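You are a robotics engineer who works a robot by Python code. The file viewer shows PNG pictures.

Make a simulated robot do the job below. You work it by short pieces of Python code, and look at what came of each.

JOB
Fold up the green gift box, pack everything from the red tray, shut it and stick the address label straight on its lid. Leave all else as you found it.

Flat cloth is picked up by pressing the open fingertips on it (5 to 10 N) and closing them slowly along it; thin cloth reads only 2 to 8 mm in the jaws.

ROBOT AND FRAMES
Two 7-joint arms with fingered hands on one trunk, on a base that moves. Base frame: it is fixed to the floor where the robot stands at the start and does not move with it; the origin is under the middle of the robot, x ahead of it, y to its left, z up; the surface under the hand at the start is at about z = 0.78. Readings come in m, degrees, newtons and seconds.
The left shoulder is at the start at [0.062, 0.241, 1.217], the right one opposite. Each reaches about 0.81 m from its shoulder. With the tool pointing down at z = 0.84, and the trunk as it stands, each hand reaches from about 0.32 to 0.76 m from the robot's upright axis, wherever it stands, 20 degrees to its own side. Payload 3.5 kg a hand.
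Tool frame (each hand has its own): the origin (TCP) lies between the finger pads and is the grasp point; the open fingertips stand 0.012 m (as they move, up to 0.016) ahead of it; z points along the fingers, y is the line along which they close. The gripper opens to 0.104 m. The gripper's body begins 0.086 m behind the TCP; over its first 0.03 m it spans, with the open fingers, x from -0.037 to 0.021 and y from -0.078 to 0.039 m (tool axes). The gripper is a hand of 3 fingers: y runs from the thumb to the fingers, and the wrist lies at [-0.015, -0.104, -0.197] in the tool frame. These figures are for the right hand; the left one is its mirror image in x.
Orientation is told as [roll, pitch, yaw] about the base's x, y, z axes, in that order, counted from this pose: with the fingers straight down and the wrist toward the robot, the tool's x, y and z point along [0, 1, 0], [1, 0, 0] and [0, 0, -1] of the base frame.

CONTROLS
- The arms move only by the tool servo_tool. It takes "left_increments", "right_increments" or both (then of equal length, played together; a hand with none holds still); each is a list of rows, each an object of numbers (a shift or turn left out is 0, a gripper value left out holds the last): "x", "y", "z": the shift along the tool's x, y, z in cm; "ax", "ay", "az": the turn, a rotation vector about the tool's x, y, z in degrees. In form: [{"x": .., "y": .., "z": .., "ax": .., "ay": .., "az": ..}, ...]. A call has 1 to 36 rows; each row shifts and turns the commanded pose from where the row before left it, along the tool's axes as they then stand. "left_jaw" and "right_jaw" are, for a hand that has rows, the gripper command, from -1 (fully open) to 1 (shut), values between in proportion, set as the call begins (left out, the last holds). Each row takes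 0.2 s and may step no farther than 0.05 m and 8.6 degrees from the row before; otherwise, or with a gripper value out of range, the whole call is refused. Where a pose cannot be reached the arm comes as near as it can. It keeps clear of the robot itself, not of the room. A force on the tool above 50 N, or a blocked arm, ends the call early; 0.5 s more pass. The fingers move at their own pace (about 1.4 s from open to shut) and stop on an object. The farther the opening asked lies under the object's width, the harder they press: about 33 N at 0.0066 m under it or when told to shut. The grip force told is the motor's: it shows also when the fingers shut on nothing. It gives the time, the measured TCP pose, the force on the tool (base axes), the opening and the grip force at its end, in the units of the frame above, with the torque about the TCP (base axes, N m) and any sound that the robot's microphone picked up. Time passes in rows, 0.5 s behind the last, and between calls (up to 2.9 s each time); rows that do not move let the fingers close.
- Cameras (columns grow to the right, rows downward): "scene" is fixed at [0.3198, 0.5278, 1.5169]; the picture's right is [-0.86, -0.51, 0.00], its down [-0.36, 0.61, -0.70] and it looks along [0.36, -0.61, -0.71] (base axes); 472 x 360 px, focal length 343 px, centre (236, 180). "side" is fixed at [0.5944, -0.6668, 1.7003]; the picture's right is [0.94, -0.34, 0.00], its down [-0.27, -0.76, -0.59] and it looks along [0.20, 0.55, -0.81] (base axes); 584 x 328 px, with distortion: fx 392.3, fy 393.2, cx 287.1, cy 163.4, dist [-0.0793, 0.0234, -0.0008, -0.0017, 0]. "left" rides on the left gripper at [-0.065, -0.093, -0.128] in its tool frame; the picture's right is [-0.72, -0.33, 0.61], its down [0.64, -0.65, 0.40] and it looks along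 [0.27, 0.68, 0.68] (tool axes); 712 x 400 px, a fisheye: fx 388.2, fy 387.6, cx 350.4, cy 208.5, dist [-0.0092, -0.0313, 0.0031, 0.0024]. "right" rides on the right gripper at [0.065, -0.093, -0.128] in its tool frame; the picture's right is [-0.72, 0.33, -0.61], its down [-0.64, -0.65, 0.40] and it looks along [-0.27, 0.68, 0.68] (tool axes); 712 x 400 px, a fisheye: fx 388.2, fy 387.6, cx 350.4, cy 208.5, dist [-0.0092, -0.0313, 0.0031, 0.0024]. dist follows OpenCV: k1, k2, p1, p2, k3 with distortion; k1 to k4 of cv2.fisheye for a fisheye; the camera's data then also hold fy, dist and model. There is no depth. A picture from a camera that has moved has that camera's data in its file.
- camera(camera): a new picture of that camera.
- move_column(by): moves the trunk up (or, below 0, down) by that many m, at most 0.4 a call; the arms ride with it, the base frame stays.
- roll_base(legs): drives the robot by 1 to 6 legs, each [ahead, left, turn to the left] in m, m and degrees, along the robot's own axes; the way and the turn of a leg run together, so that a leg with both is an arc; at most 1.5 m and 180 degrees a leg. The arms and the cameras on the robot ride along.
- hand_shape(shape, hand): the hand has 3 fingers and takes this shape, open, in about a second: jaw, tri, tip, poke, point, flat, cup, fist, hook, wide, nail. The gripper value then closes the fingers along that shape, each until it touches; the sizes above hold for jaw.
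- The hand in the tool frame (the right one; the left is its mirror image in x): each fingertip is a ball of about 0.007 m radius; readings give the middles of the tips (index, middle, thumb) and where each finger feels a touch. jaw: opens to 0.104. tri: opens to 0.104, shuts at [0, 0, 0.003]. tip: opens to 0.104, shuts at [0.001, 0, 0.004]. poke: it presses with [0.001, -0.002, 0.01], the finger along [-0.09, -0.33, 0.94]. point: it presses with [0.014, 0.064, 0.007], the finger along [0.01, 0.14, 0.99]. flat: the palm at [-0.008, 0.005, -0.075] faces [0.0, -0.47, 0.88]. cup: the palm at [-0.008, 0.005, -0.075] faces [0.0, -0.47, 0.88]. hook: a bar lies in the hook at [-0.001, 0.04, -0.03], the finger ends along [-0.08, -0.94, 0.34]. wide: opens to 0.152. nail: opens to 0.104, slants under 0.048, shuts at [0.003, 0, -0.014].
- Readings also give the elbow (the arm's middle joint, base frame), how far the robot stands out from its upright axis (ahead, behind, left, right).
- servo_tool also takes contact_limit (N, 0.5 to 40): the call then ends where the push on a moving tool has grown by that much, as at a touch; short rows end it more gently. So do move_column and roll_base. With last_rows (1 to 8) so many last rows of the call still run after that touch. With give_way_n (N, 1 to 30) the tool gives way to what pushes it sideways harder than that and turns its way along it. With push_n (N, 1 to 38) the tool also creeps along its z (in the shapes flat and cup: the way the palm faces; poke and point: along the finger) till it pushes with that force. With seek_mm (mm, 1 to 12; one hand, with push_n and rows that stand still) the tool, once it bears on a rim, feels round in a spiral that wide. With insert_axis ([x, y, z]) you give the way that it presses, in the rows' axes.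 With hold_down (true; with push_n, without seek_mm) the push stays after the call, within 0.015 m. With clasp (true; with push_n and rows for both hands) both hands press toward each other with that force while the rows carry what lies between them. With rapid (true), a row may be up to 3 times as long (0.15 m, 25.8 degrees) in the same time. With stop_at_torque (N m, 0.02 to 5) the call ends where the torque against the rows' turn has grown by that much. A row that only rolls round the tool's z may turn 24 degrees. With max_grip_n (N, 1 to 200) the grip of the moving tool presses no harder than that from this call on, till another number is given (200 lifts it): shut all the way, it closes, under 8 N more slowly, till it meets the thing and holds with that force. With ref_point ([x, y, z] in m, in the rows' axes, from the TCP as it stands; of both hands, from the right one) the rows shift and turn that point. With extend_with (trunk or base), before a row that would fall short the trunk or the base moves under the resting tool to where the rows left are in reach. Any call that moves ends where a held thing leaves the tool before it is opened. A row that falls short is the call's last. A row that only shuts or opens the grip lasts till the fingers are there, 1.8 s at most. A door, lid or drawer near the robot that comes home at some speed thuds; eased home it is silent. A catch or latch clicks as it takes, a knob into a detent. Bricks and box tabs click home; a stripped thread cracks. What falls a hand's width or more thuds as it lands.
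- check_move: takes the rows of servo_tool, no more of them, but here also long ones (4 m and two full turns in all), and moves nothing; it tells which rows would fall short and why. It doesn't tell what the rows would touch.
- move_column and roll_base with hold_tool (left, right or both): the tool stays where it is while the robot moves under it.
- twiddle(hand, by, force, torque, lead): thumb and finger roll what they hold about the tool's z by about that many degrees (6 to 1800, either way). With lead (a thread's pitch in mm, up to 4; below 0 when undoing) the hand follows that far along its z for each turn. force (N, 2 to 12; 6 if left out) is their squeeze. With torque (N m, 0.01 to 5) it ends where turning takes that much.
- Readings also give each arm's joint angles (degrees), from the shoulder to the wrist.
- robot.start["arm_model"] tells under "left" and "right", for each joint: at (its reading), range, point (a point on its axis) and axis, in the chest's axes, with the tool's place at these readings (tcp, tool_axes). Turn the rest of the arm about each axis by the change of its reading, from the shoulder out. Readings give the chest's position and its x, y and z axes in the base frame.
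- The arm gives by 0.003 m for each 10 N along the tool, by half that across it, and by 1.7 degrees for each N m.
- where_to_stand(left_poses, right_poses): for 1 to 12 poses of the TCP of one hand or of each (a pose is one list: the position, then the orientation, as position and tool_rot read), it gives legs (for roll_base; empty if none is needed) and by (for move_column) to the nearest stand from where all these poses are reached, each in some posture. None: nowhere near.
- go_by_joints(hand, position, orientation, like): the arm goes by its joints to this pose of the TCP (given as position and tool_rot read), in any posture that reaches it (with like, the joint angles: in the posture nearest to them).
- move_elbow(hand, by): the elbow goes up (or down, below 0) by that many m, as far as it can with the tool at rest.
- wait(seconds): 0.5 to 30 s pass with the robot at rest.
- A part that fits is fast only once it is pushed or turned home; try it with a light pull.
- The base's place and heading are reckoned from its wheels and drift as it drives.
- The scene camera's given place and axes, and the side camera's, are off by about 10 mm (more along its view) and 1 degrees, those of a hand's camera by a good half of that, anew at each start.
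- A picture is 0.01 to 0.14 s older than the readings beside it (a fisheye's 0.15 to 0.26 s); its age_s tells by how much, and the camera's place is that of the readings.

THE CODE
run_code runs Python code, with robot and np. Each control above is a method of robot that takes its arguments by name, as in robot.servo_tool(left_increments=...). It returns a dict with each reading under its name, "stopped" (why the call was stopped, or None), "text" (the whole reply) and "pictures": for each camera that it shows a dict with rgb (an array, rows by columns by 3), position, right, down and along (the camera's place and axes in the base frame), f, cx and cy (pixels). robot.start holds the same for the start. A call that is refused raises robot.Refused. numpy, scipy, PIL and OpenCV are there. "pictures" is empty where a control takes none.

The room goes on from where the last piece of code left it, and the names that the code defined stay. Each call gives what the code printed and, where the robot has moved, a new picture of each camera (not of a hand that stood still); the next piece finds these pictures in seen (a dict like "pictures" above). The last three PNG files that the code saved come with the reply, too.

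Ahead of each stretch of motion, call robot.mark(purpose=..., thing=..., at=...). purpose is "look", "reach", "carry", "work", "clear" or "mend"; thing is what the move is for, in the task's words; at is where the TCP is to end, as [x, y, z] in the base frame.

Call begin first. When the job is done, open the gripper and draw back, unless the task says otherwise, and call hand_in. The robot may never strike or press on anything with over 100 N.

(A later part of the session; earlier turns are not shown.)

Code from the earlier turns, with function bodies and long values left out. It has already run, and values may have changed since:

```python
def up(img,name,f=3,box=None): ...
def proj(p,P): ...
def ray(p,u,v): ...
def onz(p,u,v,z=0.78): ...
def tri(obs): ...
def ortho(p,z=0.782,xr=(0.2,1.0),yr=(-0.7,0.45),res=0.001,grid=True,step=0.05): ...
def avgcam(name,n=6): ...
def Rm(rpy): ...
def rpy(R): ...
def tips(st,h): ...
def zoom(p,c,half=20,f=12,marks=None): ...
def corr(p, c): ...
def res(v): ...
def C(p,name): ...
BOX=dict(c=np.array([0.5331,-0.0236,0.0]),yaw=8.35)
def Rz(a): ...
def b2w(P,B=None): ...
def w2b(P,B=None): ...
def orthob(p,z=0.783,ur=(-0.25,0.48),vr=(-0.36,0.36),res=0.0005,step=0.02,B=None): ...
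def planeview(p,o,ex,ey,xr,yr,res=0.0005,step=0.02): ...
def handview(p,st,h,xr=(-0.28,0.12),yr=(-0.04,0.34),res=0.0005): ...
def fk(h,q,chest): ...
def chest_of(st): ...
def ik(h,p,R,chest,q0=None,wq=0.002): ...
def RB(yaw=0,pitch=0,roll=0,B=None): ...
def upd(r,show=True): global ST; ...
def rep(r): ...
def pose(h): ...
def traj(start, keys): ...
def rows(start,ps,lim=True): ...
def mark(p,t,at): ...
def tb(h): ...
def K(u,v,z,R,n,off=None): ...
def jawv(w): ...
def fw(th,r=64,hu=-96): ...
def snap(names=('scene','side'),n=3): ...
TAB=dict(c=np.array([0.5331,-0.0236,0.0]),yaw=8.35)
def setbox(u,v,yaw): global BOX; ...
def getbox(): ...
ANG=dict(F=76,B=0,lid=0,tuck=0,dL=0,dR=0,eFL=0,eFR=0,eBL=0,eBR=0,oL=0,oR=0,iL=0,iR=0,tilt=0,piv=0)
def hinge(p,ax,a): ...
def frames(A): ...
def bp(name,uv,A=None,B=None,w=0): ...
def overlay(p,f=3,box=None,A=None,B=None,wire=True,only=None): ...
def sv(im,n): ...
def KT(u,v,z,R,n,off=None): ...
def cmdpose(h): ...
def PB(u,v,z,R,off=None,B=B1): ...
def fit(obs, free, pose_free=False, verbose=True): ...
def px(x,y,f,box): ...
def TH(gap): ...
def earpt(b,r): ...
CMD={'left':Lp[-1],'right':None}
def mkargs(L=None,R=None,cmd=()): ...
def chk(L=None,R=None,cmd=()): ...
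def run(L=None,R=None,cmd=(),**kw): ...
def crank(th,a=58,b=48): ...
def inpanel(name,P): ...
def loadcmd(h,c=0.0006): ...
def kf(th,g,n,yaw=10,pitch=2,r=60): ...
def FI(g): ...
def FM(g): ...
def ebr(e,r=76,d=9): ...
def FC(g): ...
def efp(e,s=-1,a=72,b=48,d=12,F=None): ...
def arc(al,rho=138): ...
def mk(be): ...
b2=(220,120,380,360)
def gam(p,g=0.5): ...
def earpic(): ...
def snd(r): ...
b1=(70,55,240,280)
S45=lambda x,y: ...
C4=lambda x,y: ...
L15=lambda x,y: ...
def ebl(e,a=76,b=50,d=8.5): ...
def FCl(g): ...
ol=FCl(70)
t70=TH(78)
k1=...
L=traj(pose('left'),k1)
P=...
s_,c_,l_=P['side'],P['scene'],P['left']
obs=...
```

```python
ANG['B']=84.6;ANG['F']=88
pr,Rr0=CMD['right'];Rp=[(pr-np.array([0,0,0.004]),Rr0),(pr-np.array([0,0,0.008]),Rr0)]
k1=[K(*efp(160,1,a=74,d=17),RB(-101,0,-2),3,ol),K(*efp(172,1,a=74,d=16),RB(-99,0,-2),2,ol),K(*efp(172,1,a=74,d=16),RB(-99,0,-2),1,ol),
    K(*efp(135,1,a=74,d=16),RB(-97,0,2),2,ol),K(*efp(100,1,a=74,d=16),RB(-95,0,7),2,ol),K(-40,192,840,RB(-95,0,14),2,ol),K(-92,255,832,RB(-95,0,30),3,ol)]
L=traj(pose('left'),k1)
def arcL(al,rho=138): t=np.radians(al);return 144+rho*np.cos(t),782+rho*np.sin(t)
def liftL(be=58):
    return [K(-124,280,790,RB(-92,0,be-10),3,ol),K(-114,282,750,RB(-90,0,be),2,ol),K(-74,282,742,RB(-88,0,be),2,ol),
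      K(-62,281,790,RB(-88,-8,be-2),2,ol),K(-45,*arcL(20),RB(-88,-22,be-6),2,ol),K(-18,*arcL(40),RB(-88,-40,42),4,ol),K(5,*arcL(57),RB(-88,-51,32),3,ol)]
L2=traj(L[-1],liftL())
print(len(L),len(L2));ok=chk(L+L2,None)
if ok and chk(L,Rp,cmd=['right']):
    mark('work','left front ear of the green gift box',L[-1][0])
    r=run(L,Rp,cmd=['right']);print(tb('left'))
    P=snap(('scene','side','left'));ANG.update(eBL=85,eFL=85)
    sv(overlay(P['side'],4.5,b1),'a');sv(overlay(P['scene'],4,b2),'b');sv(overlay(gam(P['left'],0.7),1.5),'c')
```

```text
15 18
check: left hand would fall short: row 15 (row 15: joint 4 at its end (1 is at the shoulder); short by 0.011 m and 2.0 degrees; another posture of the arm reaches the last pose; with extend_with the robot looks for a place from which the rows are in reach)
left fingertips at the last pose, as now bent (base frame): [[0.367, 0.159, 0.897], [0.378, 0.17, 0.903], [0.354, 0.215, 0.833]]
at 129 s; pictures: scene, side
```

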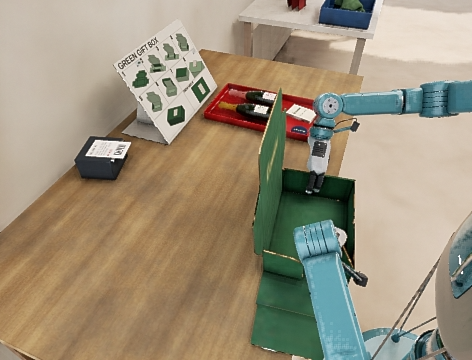

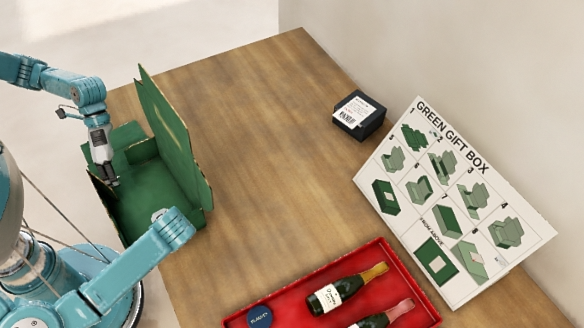

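```python
k1[-2]=K(-40,192,838,RB(-96,-3,13),2,ol);k1[-1]=K(-88,262,822,RB(-96,-10,28),3,ol)
L=traj(pose('left'),k1)
def liftL(be=58):
    return [K(-122,280,785,RB(-93,-8,be-10),3,ol),K(-114,282,750,RB(-90,-4,be),2,ol),K(-74,282,742,RB(-88,-4,be),2,ol),
      K(-62,281,790,RB(-88,-10,be-2),2,ol),K(-45,*arcL(20),RB(-88,-22,be-6),2,ol),K(-18,*arcL(40),RB(-88,-40,42),4,ol),K(5,*arcL(57),RB(-88,-51,32),3,ol)]
L2=traj(L[-1],liftL())
ok=chk(L+L2,None)
if ok and chk(L,Rp,cmd=['right']):
    mark('work','left front ear of the green gift box',L[-1][0])
    r=run(L,Rp,cmd=['right']);print(tb('left'))
    P=snap(('scene','side','left'));ANG.update(eBL=85,eFL=85)
    sv(overlay(P['side'],4.5,b1),'a');sv(overlay(P['scene'],4,b2),'b');sv(overlay(gam(P['left'],0.7),1.5),'c')
```

```text
check: every row is in reach
check: every row is in reach
t 132.9 stopped None
  left box [-87.4 305.6 816.3] rot [ 28.1 -10.  -96. ] F [ 0.6  0.8 -0.1] T [0.01, 0.01, -0.04] w 0.0688 0.1 q [-39, 71, -14, 134, 32, -9, -34]
  right box [   7.7 -149.2  813.4] rot [-0.4  3.9 86. ] F [-1.5 -4.3 22.6] T [0.34, 0.09, 0.04] w 0.018 33.1 q [52, 36, -54, 76, 87, -77, -76]
   right_touch : [[0.0053, 0.0167, 0.003], [-0.011, 0.0183, 0.0019], [-0.0003, 0.0066, -0.001]]
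   left joints allow a turn about the tool's z of : [180.0, -90.0]
   right joints allow a turn about the tool's z of : [190.0, -110.0]
[[-95.5 264.  817.5]
 [-80.4 263.3 825.4]
 [-80.9 346.8 806.3]]
at 133 s; pictures: scene, left, side, a.png, b.png, c.png
```

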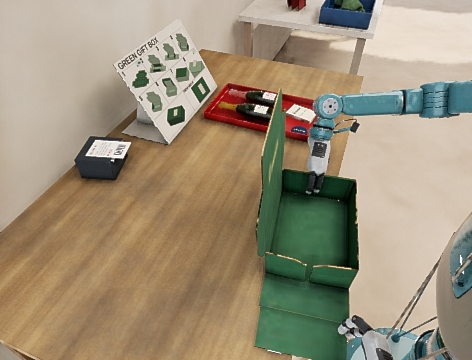

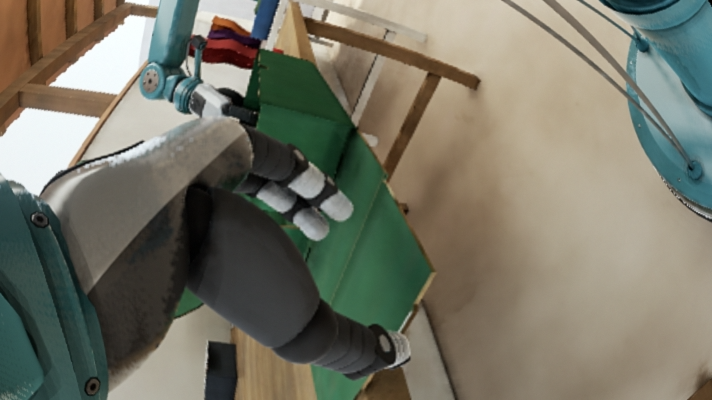

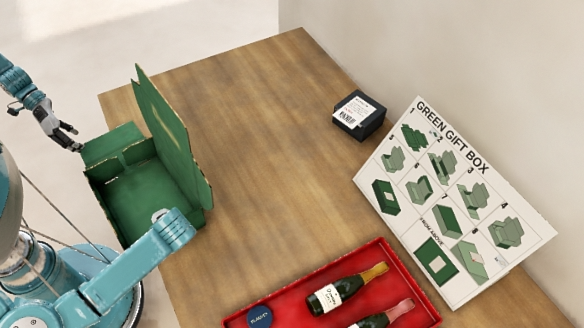

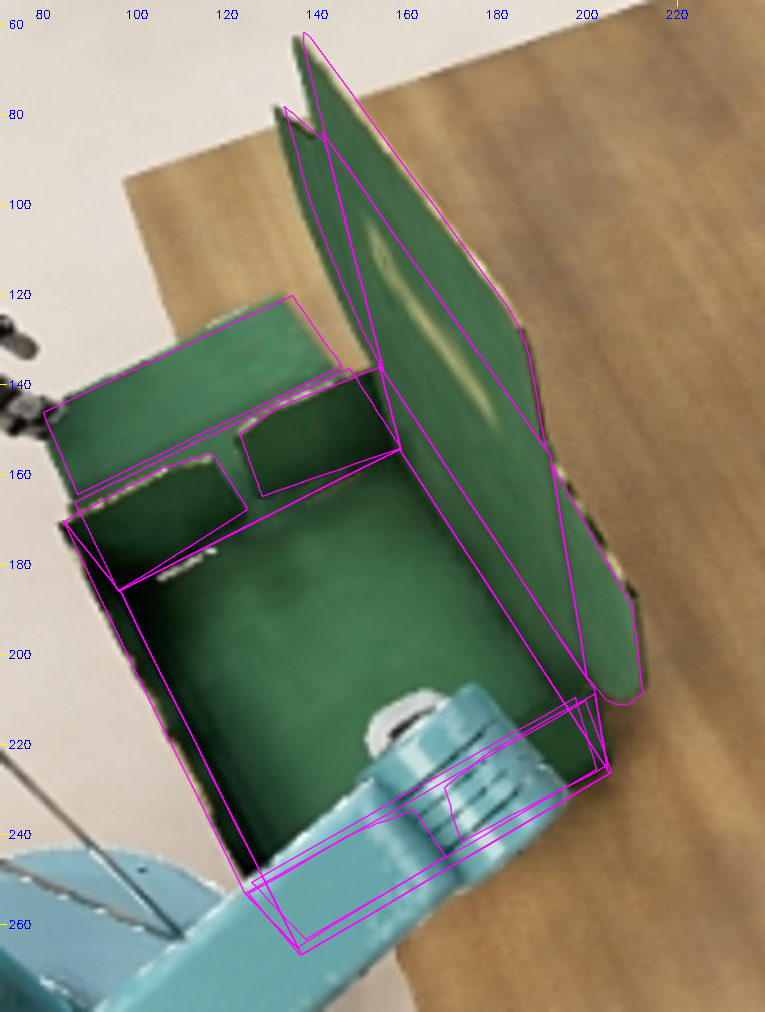

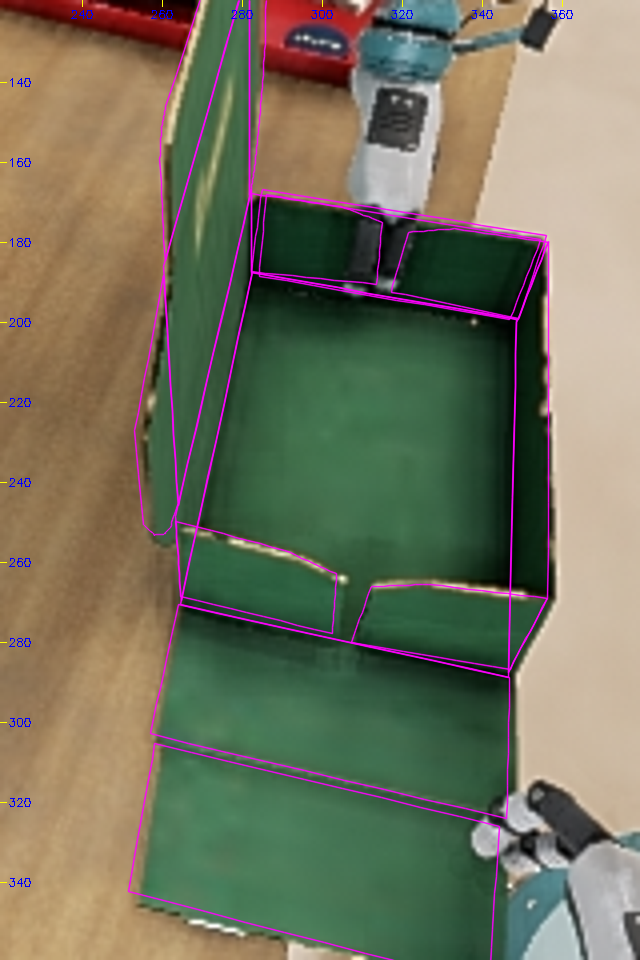

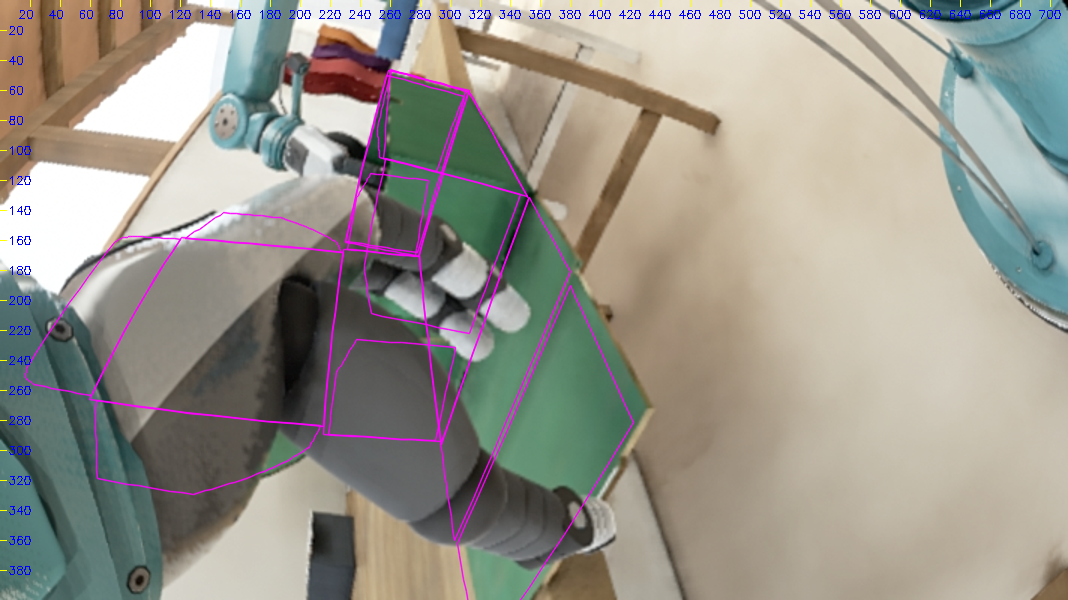

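```python
s_,c_,l_=P['side'],P['scene'],P['left']
obs=[(s_,'iL',(90.5,314),S45(283,293)),(s_,'oR',(97.5,-144),S45(616,762)),(s_,'F',(-177,141),S45(61,524)),(s_,'eBL',(162,232),S45(236,435)),(s_,'eFL',(-162,232),S45(208,457)),(s_,'dL',(336,206),S45(276,107)),(s_,'dR',(336,-206),S45(635,598)),
(c_,'iL',(90.5,314),C4(137,903)),(c_,'F',(-177,-141),C4(547,241)),(c_,'F',(-177,141),C4(555,600)),(c_,'eBL',(162,232),C4(346,580)),(c_,'eFL',(-162,232),C4(373,587)),(c_,'base',(-96,144),C4(515,675)),
(l_,'iL',(-90.5,314),L15(649,408)),(l_,'base',(-96,144),L15(531,192))]
fit(obs,['F','B','eBL','eFL'],True);print(tb('left'),tb('right'))
L2=traj(pose('left'),liftL())
if chk(L2,None):
    mark('work','left side wall of the green gift box',L2[-1][0])
    r=run(L2,None);print(tb('left'))
    P=snap(('scene','side','left'));ANG.update(oL=58,iL=12,eBL=88,eFL=88)
    sv(overlay(P['side'],4.5,b1),'a');sv(overlay(P['scene'],4,b2),'b');sv(overlay(gam(P['left'],0.7),1.5),'c')
```

```text
{'F': 89.0, 'B': 84.2, 'eBL': 86.2, 'eFL': 87.7} [-109.8   -3.8    8.4] res [-1.0, 0.6, -1.6, 0.3, -0.7, -0.5, -1.1, -0.3, 0.0, 0.1, -0.6, -0.8, -0.4, -1.0, 1.0, 0.7, -0.8, 0.5, -0.5, 0.5, -0.6, -0.6, 0.8, 0.1, 0.2, 1.5, -2.6, -0.3, 0.3, 0.1]
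[[-88.6 262.2 817.5]
 [-73.6 261.2 825.4]
 [-72.4 344.8 806.3]] [[   3.1 -132.4  810.2]
 [  19.2 -130.5  809.8]
 [   6.6 -149.9  814.6]]
check: every row is in reach
t 137.0 stopped None
  left box [  1.1 245.6 869.2] rot [ 32.2 -51.1 -88.2] F [-0.7  1.7 -1.7] T [-0.02, -0.07, -0.03] w 0.0685 0.0 q [-18, 58, -28, 113, 21, 32, -8]
  right box [   6.7 -153.7  812. ] rot [-0.6  3.2 84.6] F [ 0.5 -3.5 20.1] T [0.68, 0.18, -0.08] w 0.0172 33.0 q [52, 35, -54, 76, 87, -76, -76]
   left_touch : [None, [0.0107, 0.0675, -0.0379], None]
   right_touch : [[0.0059, 0.0164, 0.003], [-0.0092, 0.0168, 0.0062], [0.0009, 0.0046, -0.0016]]
   left joints allow a turn about the tool's z of : [180.0, -80.0]
[[ -1.2 214.3 897.7]
 [ 13.7 222.8 903.4]
 [  2.6 270.7 834.3]]
at 137 s; pictures: scene, left, side, a.png, b.png, c.png
```

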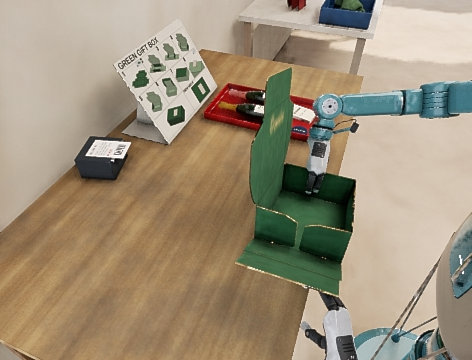

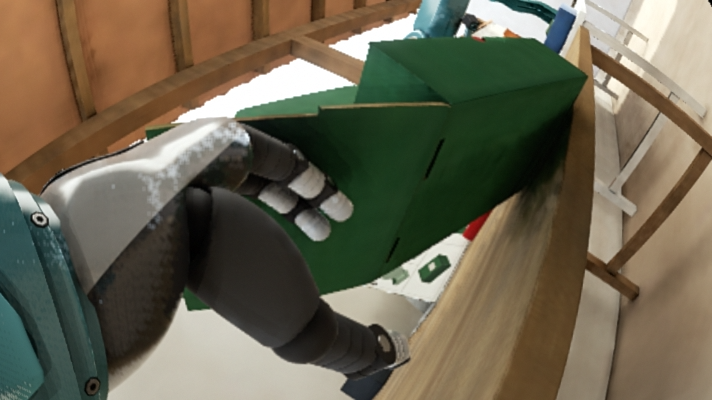

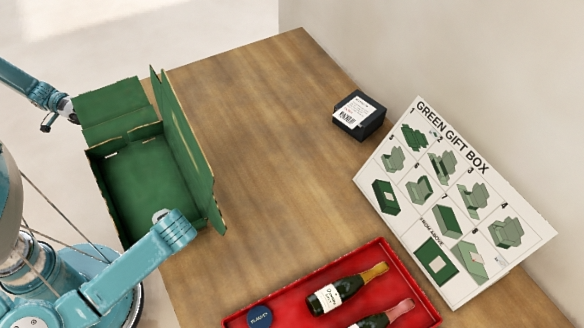

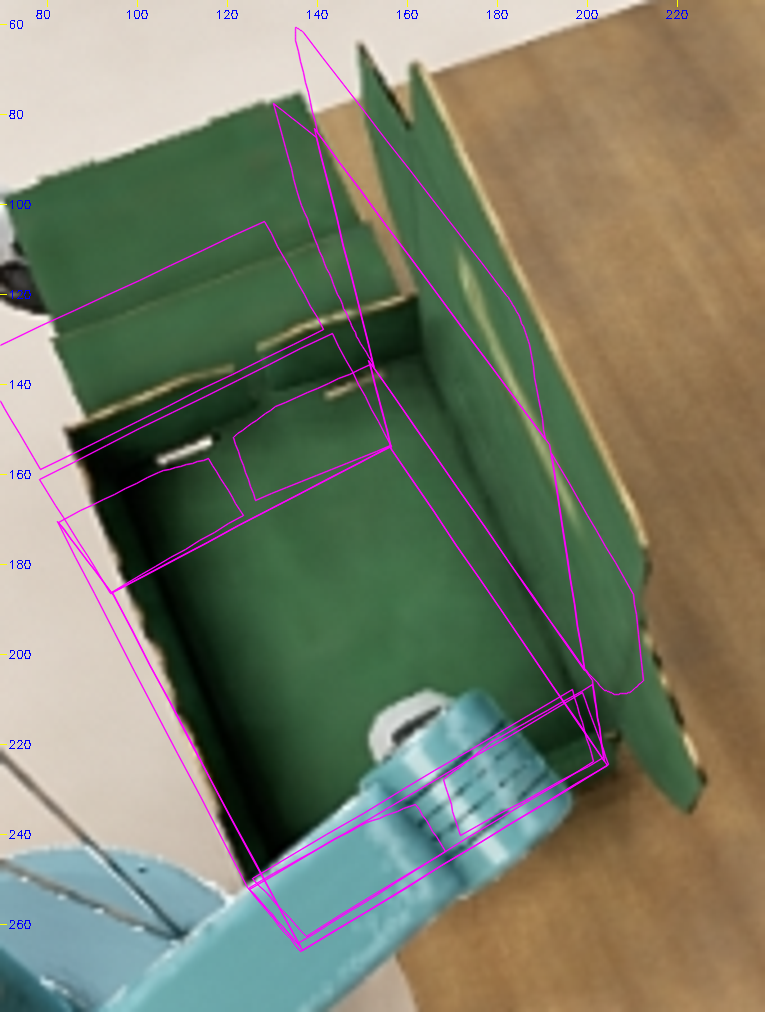

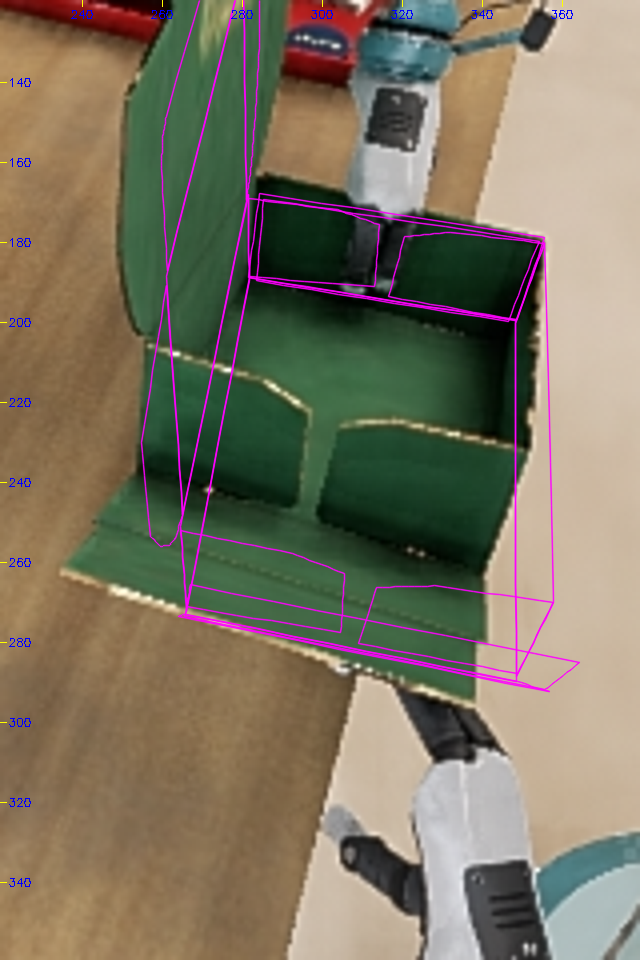

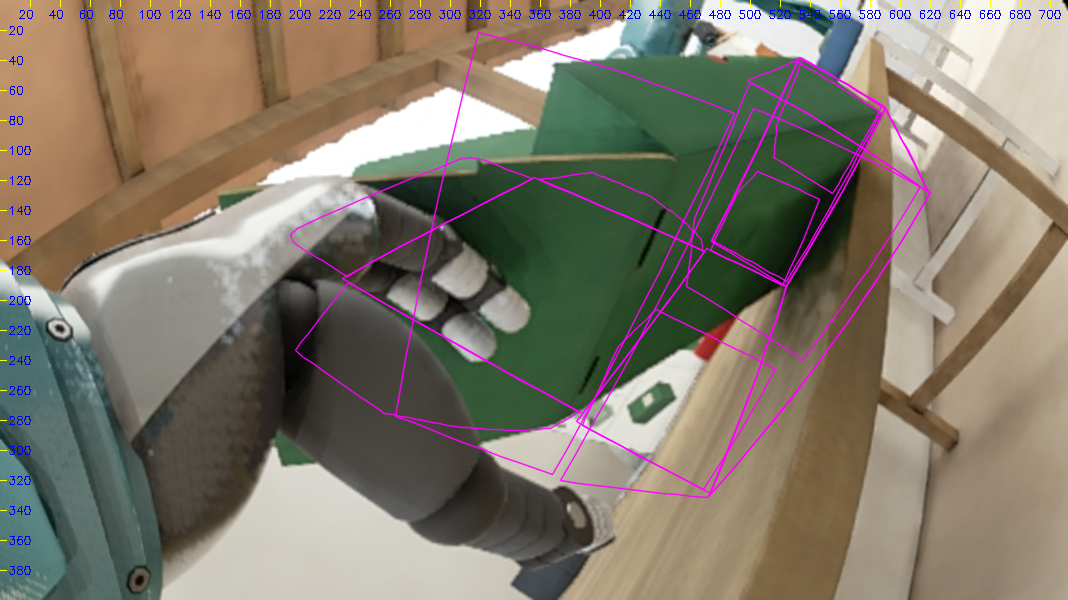

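```python
_frames0=frames
def frames(A):
    T=_frames0(A);H=hinge((0,-145),(1,0,0),A.get('roll',0))
    return {k:H@v for k,v in T.items()}
ANG.update(roll=18,oL=20,iL=8);OLD=dict(BOX)
s_,c_,l_=P['side'],P['scene'],P['left']
obs=[(s_,'iL',(90.5,314),S45(302,95)),(s_,'oL',(-97.5,228),S45(52,338)),(s_,'oL',(97.5,228),S45(366,221)),(s_,'F',(-177,141),S45(66,431)),(s_,'eBL',(162,232),S45(257,348)),(s_,'eFL',(-162,232),S45(233,368)),(s_,'dL',(336,206),S45(360,44)),(s_,'F',(-177,-141),S45(246,884)),
(c_,'iL',(90.5,314),C4(61,571)),(c_,'iL',(-90.5,314),C4(475,706)),(c_,'F',(-177,141),C4(528,450)),(c_,'eBL',(162,232),C4(310,412)),(c_,'eFL',(-162,232),C4(340,425)),(c_,'base',(-96,144),C4(483,574)),
(l_,'base',(-96,144),L15(676,157)),(l_,'base',(-96,-144),L15(879,112)),(l_,'oL',(-97.5,228),L15(479,163))]
fit(obs,['roll','oL','iL','F','B','eBL','eFL'],True);print(tb('left'),tb('right'))
sv(overlay(P['side'],4.5,b1),'a');sv(overlay(gam(P['left'],0.7),1.5),'c')
print('edge',[(w2b(b2w([-0.139,v/1000,0.78],TAB))*1000).round(0)[:2] for v in (-144,0,144,282,366)])
```

```text
{'roll': 19.2, 'oL': 13.1, 'iL': 11.3, 'F': 88.2, 'B': 84.7, 'eBL': 86.5, 'eFL': 88.8} [-89.5   6.1   0.8] res [-0.2, -0.4, 0.1, 0.3, 0.6, 0.2, -0.2, -1.2, 0.6, -0.3, -0.3, 0.1, -1.0, -1.4, 1.6, 3.4, 0.1, 0.1, -0.9, -0.2, -0.6, 0.9, -0.7, -0.5, 0.4, 0.0, -0.6, 1.8, -0.3, -0.4, 3.6, 1.5, 0.3, -0.3]
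[[-49.8 202.6 897.7]
 [-36.1 213.  903.4]
 [-53.5 259.  834.3]] [[ 6.000e-01 -1.412e+02  8.090e+02]
 [ 1.610e+01 -1.403e+02  8.095e+02]
 [ 4.800e+00 -1.616e+02  8.114e+02]]
edge [array([ -52., -149.]), array([-50.,  -5.]), array([-47., 139.]), array([-45., 277.]), array([-44., 361.])]
at 137 s; pictures: a.png, c.png
```

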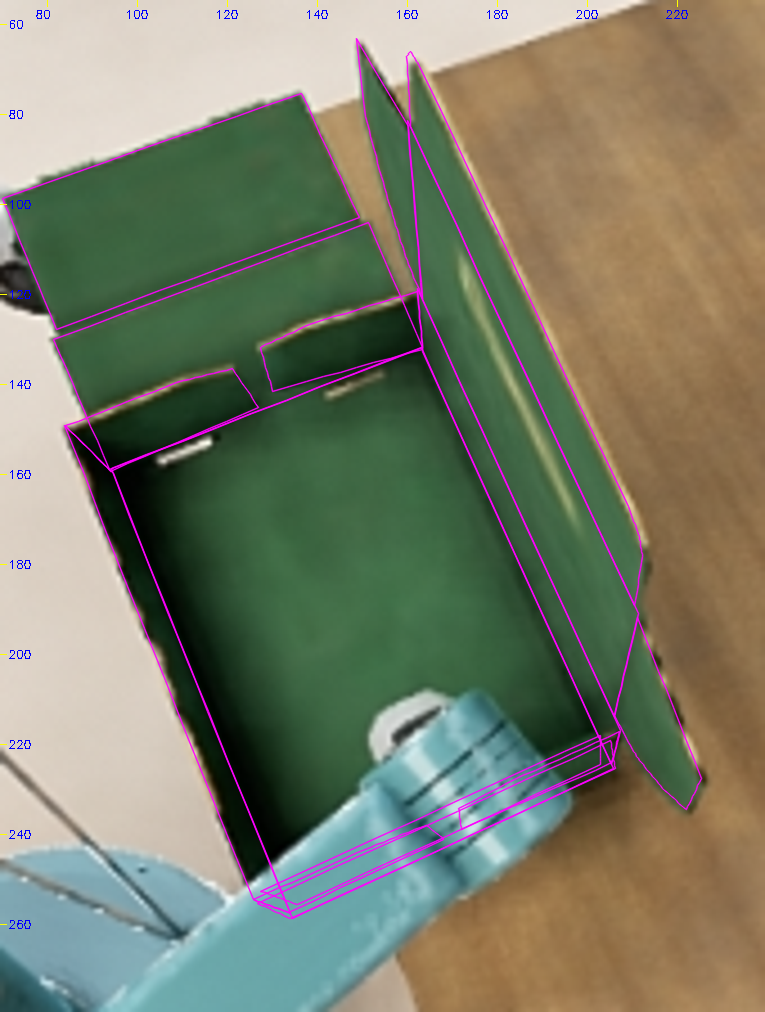

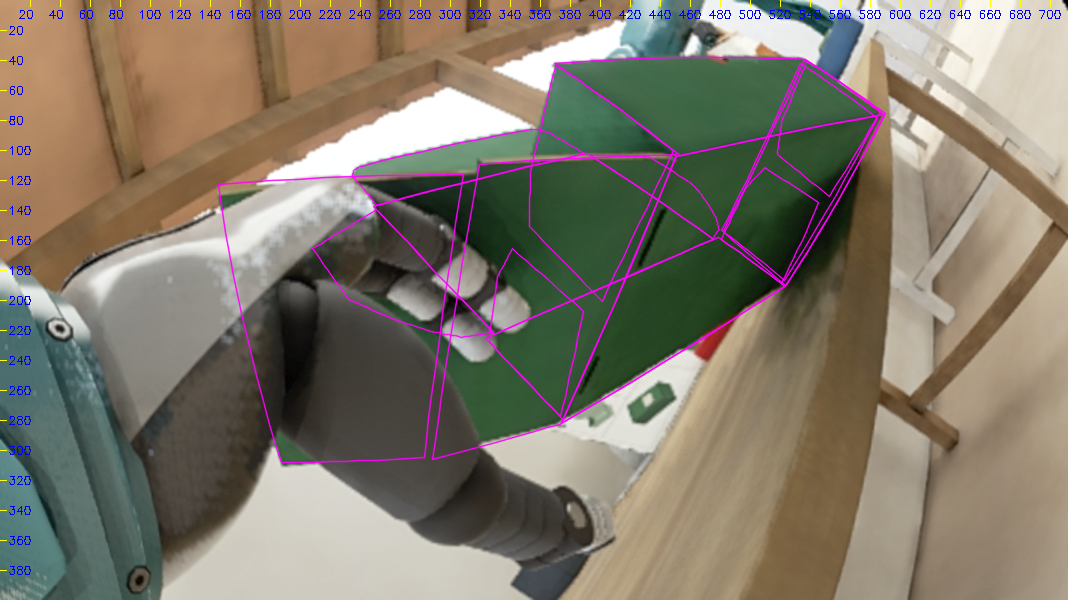

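```python
pl=w2b(pose('left')[0]+pose('left')[1]@ol)*1000;print(pl)
k1=[K(-50,*arcL(35),RB(-84,-32,42),3,ol),K(-64,*arcL(12),RB(-86,-14,52),3,ol),K(-72,282,758,RB(-88,-5,57),3,ol)]
L=traj(pose('left'),k1)
pr,Rr0=pose('right');Rp=traj(CMD['right'],[(pr+np.array([0,0,0.0005]),Rr0,6)])
if chk(L,Rp,cmd=['right']):
    mark('mend','green gift box, set flat again',L[-1][0])
    r=run(L,Rp,cmd=['right']);print(tb('left'),tb('right'))
    P=snap(('scene','side','left'));ANG.update(roll=0,oL=6,iL=5)
    sv(overlay(P['side'],4.5,b1),'a');sv(overlay(P['scene'],4,b2),'b');sv(overlay(gam(P['left'],0.7),1.5),'c')
```

```text
[-43.26375384 207.37700842 900.86295561]
check: every row is in reach
t 139.8 stopped None
  left box [-80.4 322.9 753.5] rot [ 57.   -4.9 -88.1] F [-0.1 -1.  -0.4] T [0.05, -0.03, -0.01] w 0.0691 0.0 q [-35, 45, -13, 110, 4, 11, -45]
  right box [   6.5 -160.4  813. ] rot [-0.6  2.3 92.5] F [-0.7  1.   4.8] T [0.14, 0.09, 0.04] w 0.0184 32.6 q [52, 36, -54, 76, 88, -77, -77]
   left_touch : [None, [0.0199, 0.0473, -0.0618], None]
   right_touch : [[0.0054, 0.0181, 0.0036], [-0.0112, 0.0174, 0.0026], [0.0004, 0.0087, -0.0005]]
   left joints allow a turn about the tool's z of : [190.0, -130.0]
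   right joints allow a turn about the tool's z of : [190.0, -110.0]
[[-79.3 280.7 749.9]
 [-69.1 281.9 764.5]
 [-78.8 365.6 748.6]] [[ 8.000e-01 -1.384e+02  8.083e+02]
 [ 1.630e+01 -1.371e+02  8.102e+02]
 [ 6.600e+00 -1.564e+02  8.140e+02]]
at 140 s; pictures: scene, left, side, a.png, b.png, c.png
```

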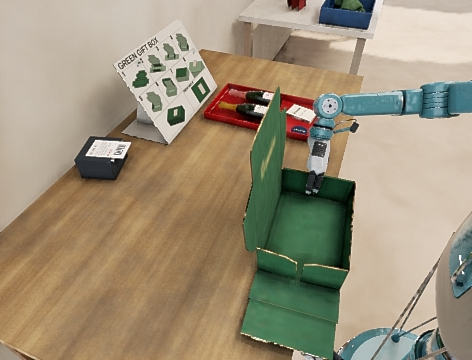

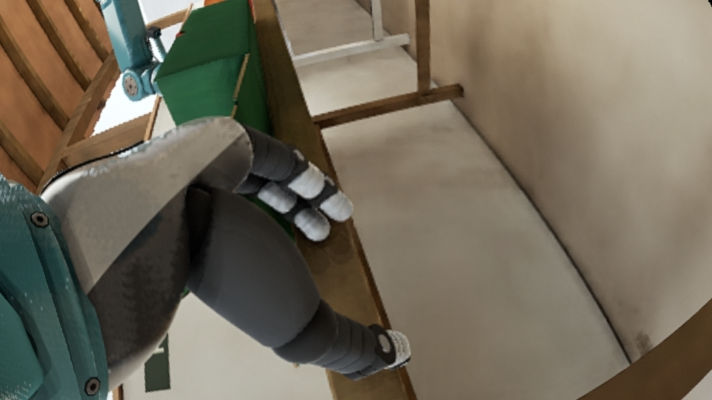

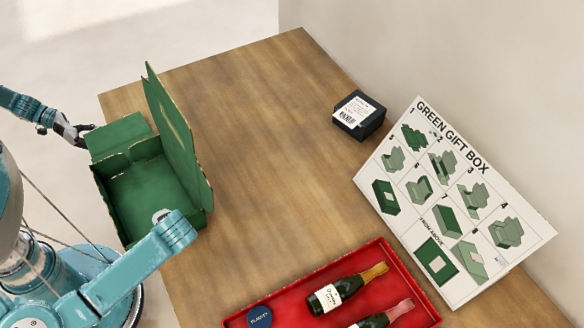

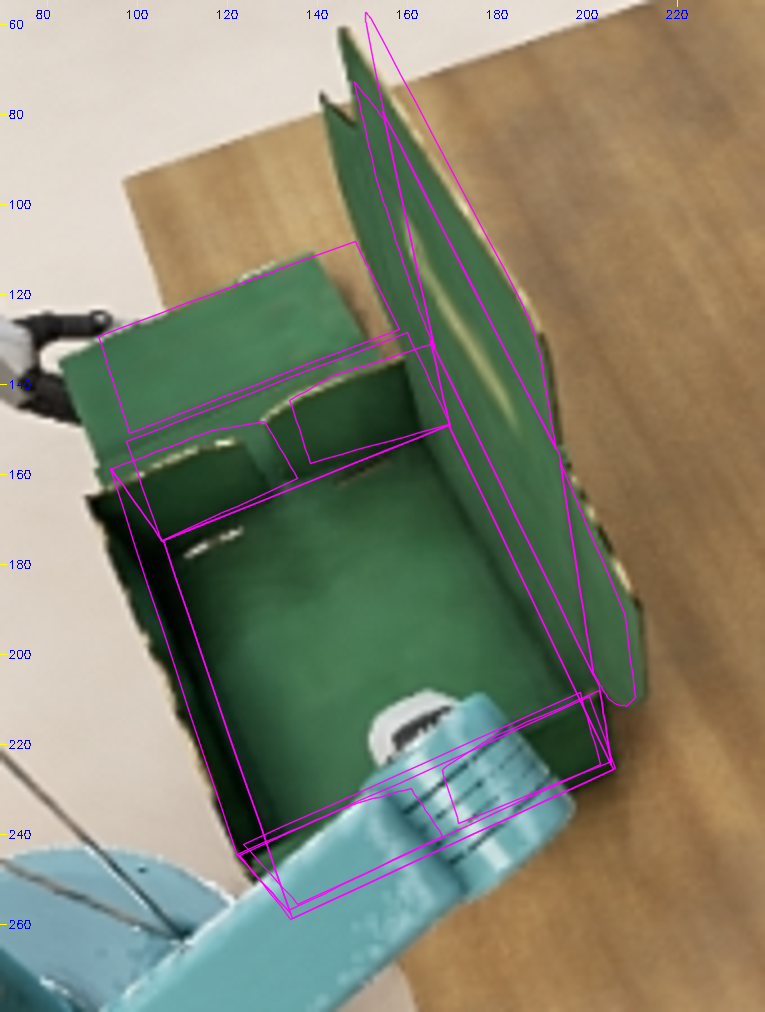

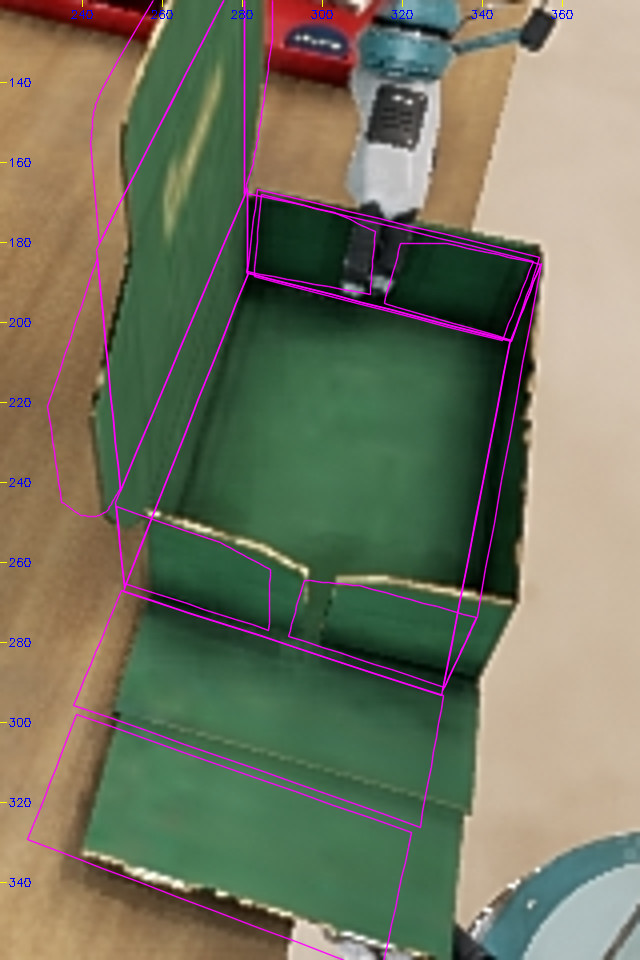

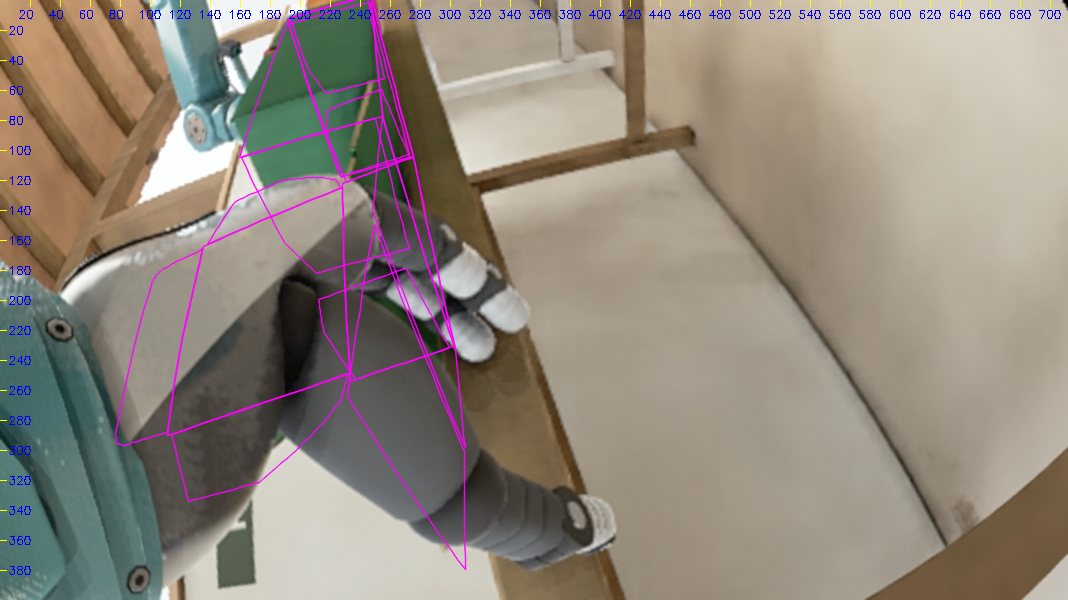

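```python
s_,c_,l_=P['side'],P['scene'],P['left']
obs=[(s_,'iL',(90.5,314),S45(314,252)),(s_,'iL',(-90.5,314),S45(58,358)),(s_,'oL',(-97.5,228),S45(94,470)),(s_,'F',(-177,141),S45(86,497)),(s_,'eBL',(162,232),S45(261,421)),(s_,'eFL',(-162,232),S45(236,441)),(s_,'dL',(336,206),S45(321,94)),(s_,'oR',(97.5,-144),S45(618,765)),
(c_,'iL',(90.5,314),C4(82,852)),(c_,'oL',(-97.5,228),C4(471,813)),(c_,'F',(-177,141),C4(518,602)),(c_,'F',(-177,-141),C4(542,249)),(c_,'eBL',(162,232),C4(308,572)),(c_,'eFL',(-162,232),C4(337,579)),(c_,'base',(96,144),C4(148,603)),
(l_,'F',(-177,141),L15(233,122))]
fit(obs,['roll','oL','iL','F','B','eBL','eFL'],True);print(tb('left'),tb('right'))
print('edge',[(w2b(b2w([-0.139,v/1000,0.78],TAB))*1000).round(0)[:2] for v in (-144,0,144,282,366)])
sv(overlay(P['side'],4.5,b1),'a')
```

```text
{'roll': 0.1, 'oL': 7.9, 'iL': 4.4, 'F': 88.4, 'B': 84.6, 'eBL': 86.5, 'eFL': 88.4} [-97.7  -0.6   4.6] res [-0.2, -0.0, -0.2, 0.6, -0.2, -0.7, 0.3, -0.3, 0.6, -0.8, 0.8, -0.4, -1.0, -0.4, -0.2, 0.3, 0.1, -0.2, -0.1, 0.4, -1.4, 0.9, -0.5, 0.3, -0.9, -0.6, 0.1, 0.1, 0.8, -1.0, -0.2, -1.0]
[[-51.9 291.4 749.9]
 [-41.6 291.9 764.5]
 [-45.7 376.  748.6]] [[ 3.000e-01 -1.321e+02  8.083e+02]
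 [ 1.590e+01 -1.318e+02  8.102e+02]
 [ 4.900e+00 -1.504e+02  8.140e+02]]
edge [array([ -53., -140.]), array([-41.,   4.]), array([-30., 148.]), array([-18., 285.]), array([-12., 369.])]
at 140 s; pictures: a.png
```

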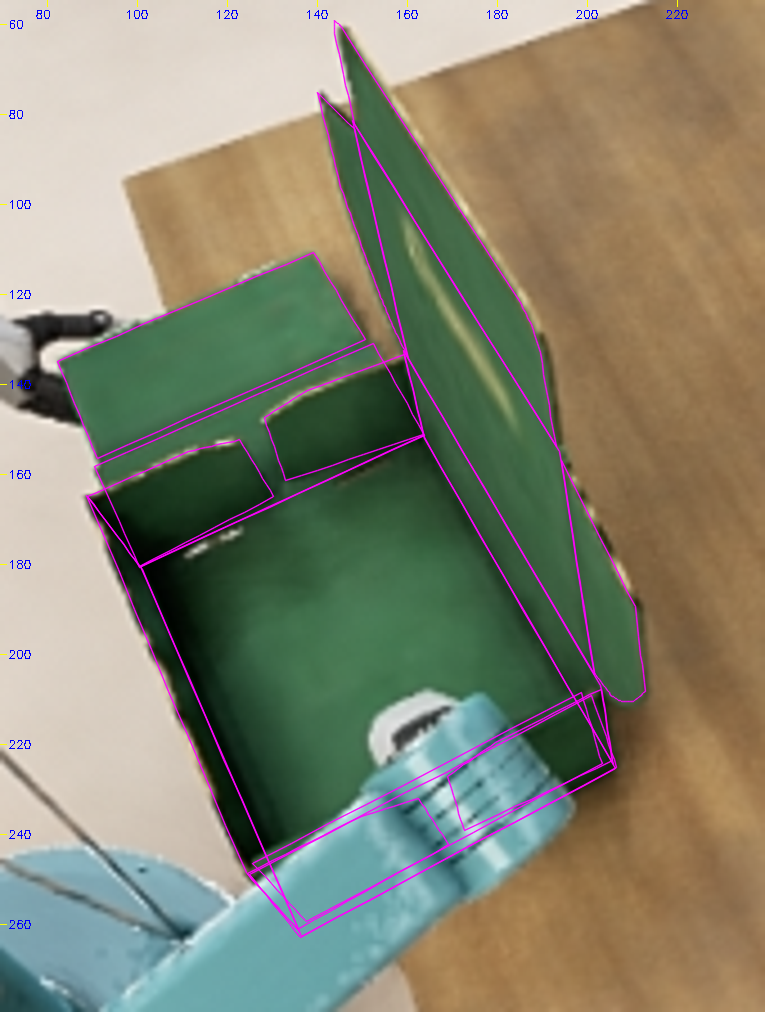

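```python
k=[K(6,-147,816,RB(89,2,0),2),K(6,-142,845,RB(89,0,0),2),K(7,-136,884,RB(88,0,0),2),K(11,-95,888,RB(86,0,0),2),K(14,-52,845,RB(84,0,0),2),K(15,-38,803,RB(83,0,0),2),K(15,-38,786.5,RB(83,0,0),2)]
Rr=traj(pose('right'),k)
print([(w2b(p)*1000).round(0).tolist() for p,R in Rr])
if chk(None,Rr):
    mark('reach','floor of the green gift box, to hold it down',b2w(np.array([15,-38,794])/1000))
    r=run(None,Rr,right_jaw=jawv(36));snd(r);print(tb('right'))
    P=snap(('scene','side','right'))
    sv(overlay(P['side'],4.5,b1),'a');sv(overlay(P['scene'],4,b2),'b')
```

```text
[[5.0, -151.0, 814.0], [6.0, -147.0, 816.0], [6.0, -144.0, 827.0], [6.0, -142.0, 845.0], [6.0, -140.0, 868.0], [7.0, -136.0, 884.0], [9.0, -119.0, 887.0], [11.0, -95.0, 888.0], [13.0, -71.0, 872.0], [14.0, -52.0, 845.0], [15.0, -42.0, 822.0], [15.0, -38.0, 803.0], [15.0, -38.0, 792.0], [15.0, -38.0, 786.0]]
check: every row is in reach
t 143.1 stopped None
  left box [-50.8 334.1 755.1] rot [ 57.1  -4.8 -92.1] F [-0.3  0.2 -1. ] T [0.03, -0.02, 0.0] w 0.069 0.1 q [-35, 45, -13, 110, 4, 11, -45]
  right box [ 16.9 -38.  795.2] rot [-0.4  0.2 82.9] F [-3.5 -0.7 23.5] T [-0.01, 0.19, 0.05] w 0.0384 13.5 q [50, 25, -58, 78, 79, -67, -61]
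   left_touch : [None, [0.0193, 0.0559, -0.0473], None]
   right_touch : [[0.01, 0.0241, 0.0106], [-0.0069, 0.0221, 0.0112], [0.004, -0.0305, 0.0103]]
   right joints allow a turn about the tool's z of : [150.0, -80.0]
other: []
[[ 13.3 -13.5 792. ]
 [ 30.9 -15.6 791.5]
 [ 13.5 -63.4 792.1]]
at 143 s; pictures: scene, right, side, a.png, b.png
```

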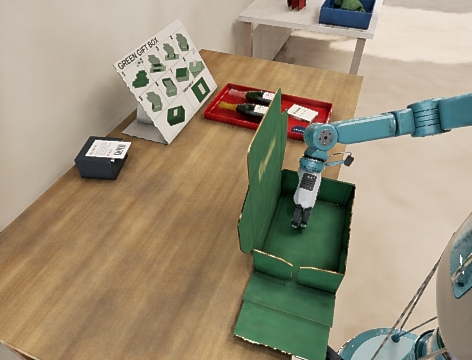

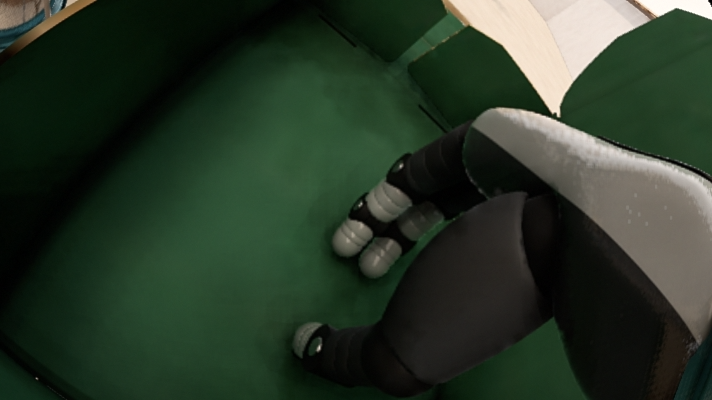

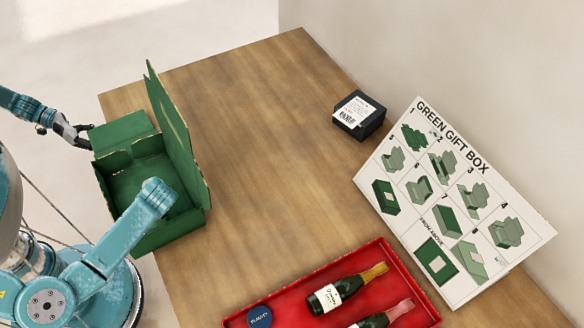

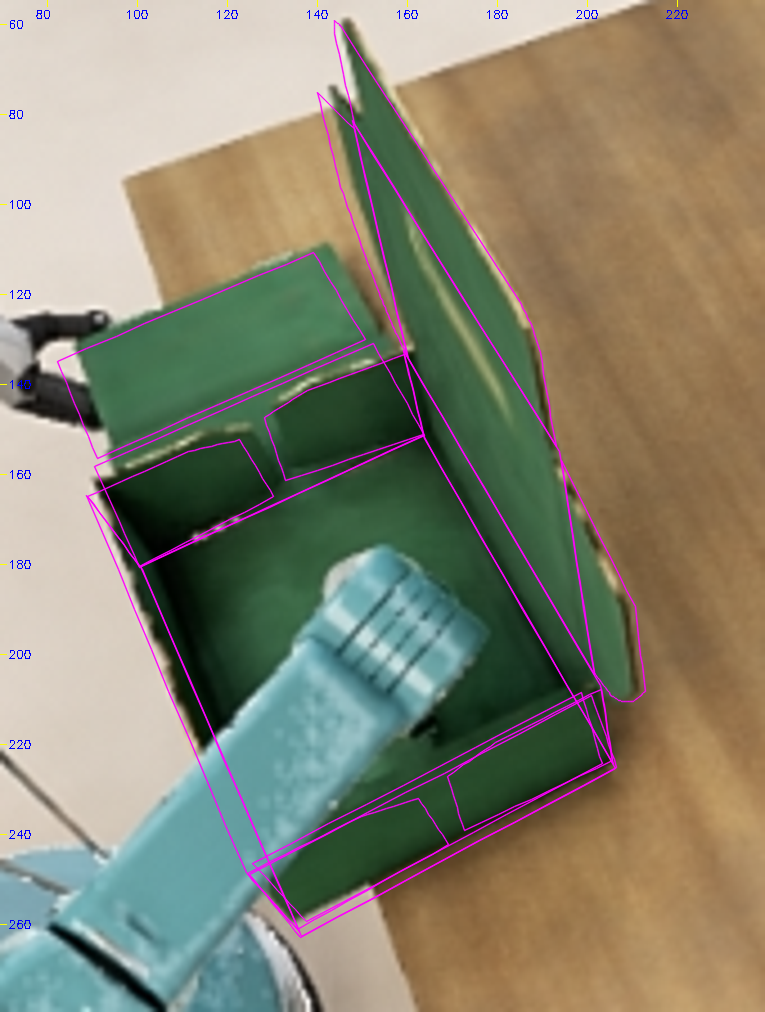

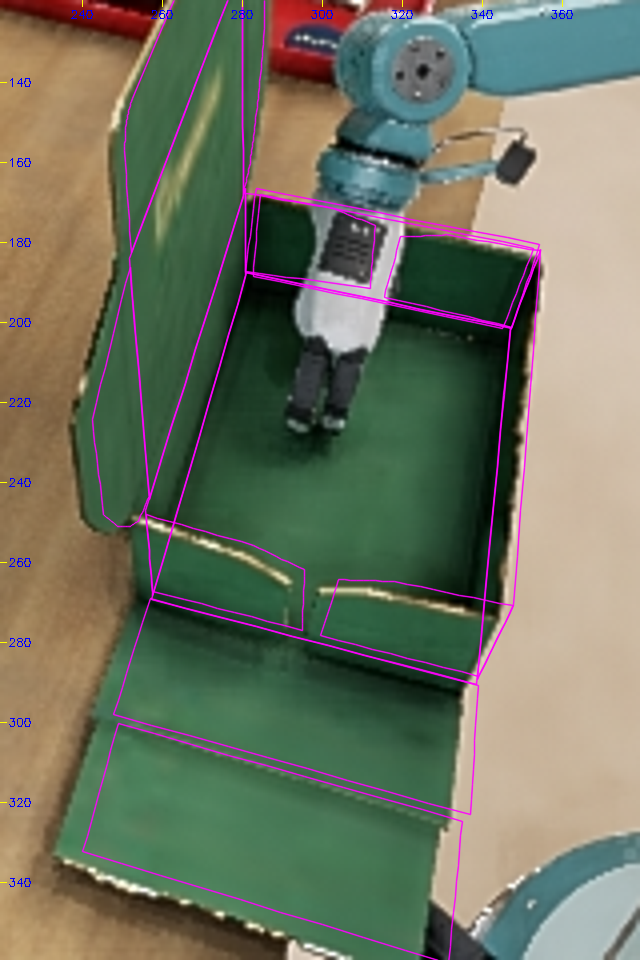

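```python
s_,c_=P['side'],P['scene'];ANG['roll']=0
obs=[(s_,'iL',(90.5,314),S45(330,243)),(s_,'iL',(-90.5,314),S45(75,341)),(s_,'F',(-177,141),S45(95,479)),(s_,'eBL',(162,232),S45(273,406)),(s_,'eFL',(-162,232),S45(250,427)),(s_,'dL',(336,206),S45(331,86)),(s_,'oR',(97.5,-144),S45(610,753)),(s_,'oR',(-97.5,-144),S45(296,918)),
(c_,'iL',(90.5,314),C4(56,856)),(c_,'oL',(-97.5,228),C4(449,828)),(c_,'F',(-177,141),C4(501,618)),(c_,'eBL',(162,232),C4(292,583)),(c_,'eFL',(-162,232),C4(320,591)),(c_,'base',(96,144),C4(135,604))]
fit(obs,['oL','iL','F','B','eBL','eFL'],True);print(tb('left'),tb('right'))
print('edge',[(w2b(b2w([-0.139,v/1000,0.78],TAB))*1000).round(0)[:2] for v in (-144,0,144,282,366)])
t70=TH(70)
k1=[K(-60,281,795,RB(-89,-8,56),2,ol),K(-44,*arcL(22),RB(-88,-22,52),2,ol),K(-16,*arcL(42),RB(-88,-40,42),4,ol),K(6,*arcL(58),RB(-88,-51,32),3,ol),
    K(10,*arcL(76,136),RB(-88,-55,27),3,ol),K(12,*arcL(92,135),RB(-89,-57,22),2,ol),K(12,155,845,RB(-90,-54,17),3,t70),K(12,154,845,RB(-90,-41,12),3,t70),K(12,154,844,RB(-90,-24,7),3,t70)]
L=traj(pose('left'),k1)
print(len(L),[(w2b(p+R@ol)*1000).round(0).tolist() for p,R in L]);print(chk(L,None))
```

```text
{'oL': 8.5, 'iL': 2.7, 'F': 88.1, 'B': 85.0, 'eBL': 86.1, 'eFL': 88.1} [-93.9   7.8   3.2] res [-0.5, -0.4, -0.7, 0.7, -0.0, -0.2, -0.3, -0.4, -0.7, -0.6, -1.0, -0.8, 0.9, 1.2, -0.6, 0.6, -0.2, 0.2, -0.1, 0.0, -1.2, 0.4, -1.1, -0.7, 0.2, -0.5, 0.2, -0.1]
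[[-64.3 282.2 751.4]
 [-55.2 283.1 765.9]
 [-60.1 366.9 750.2]] [[  9.5 -21.3 792. ]
 [ 27.1 -23.  791.5]
 [ 10.9 -71.3 792.1]]
edge [array([ -53., -149.]), array([-45.,  -5.]), array([-38., 138.]), array([-30., 276.]), array([-25., 360.])]
25 [[-60.0, 282.0, 774.0], [-60.0, 281.0, 795.0], [-54.0, 277.0, 815.0], [-44.0, 272.0, 834.0], [-37.0, 267.0, 846.0], [-30.0, 261.0, 856.0], [-23.0, 254.0, 865.0], [-16.0, 247.0, 874.0], [-8.0, 238.0, 883.0], [1.0, 228.0, 892.0], [6.0, 217.0, 899.0], [8.0, 205.0, 905.0], [9.0, 192.0, 910.0], [10.0, 177.0, 914.0], [11.0, 158.0, 916.0], [12.0, 139.0, 917.0], [13.0, 126.0, 916.0], [14.0, 114.0, 915.0], [15.0, 106.0, 913.0], [15.0, 101.0, 910.0], [15.0, 95.0, 906.0], [15.0, 91.0, 900.0], [15.0, 85.0, 893.0], [15.0, 80.0, 884.0], [15.0, 77.0, 878.0]]
check: every row is in reach
True
at 143 s; pictures: scene, side
```

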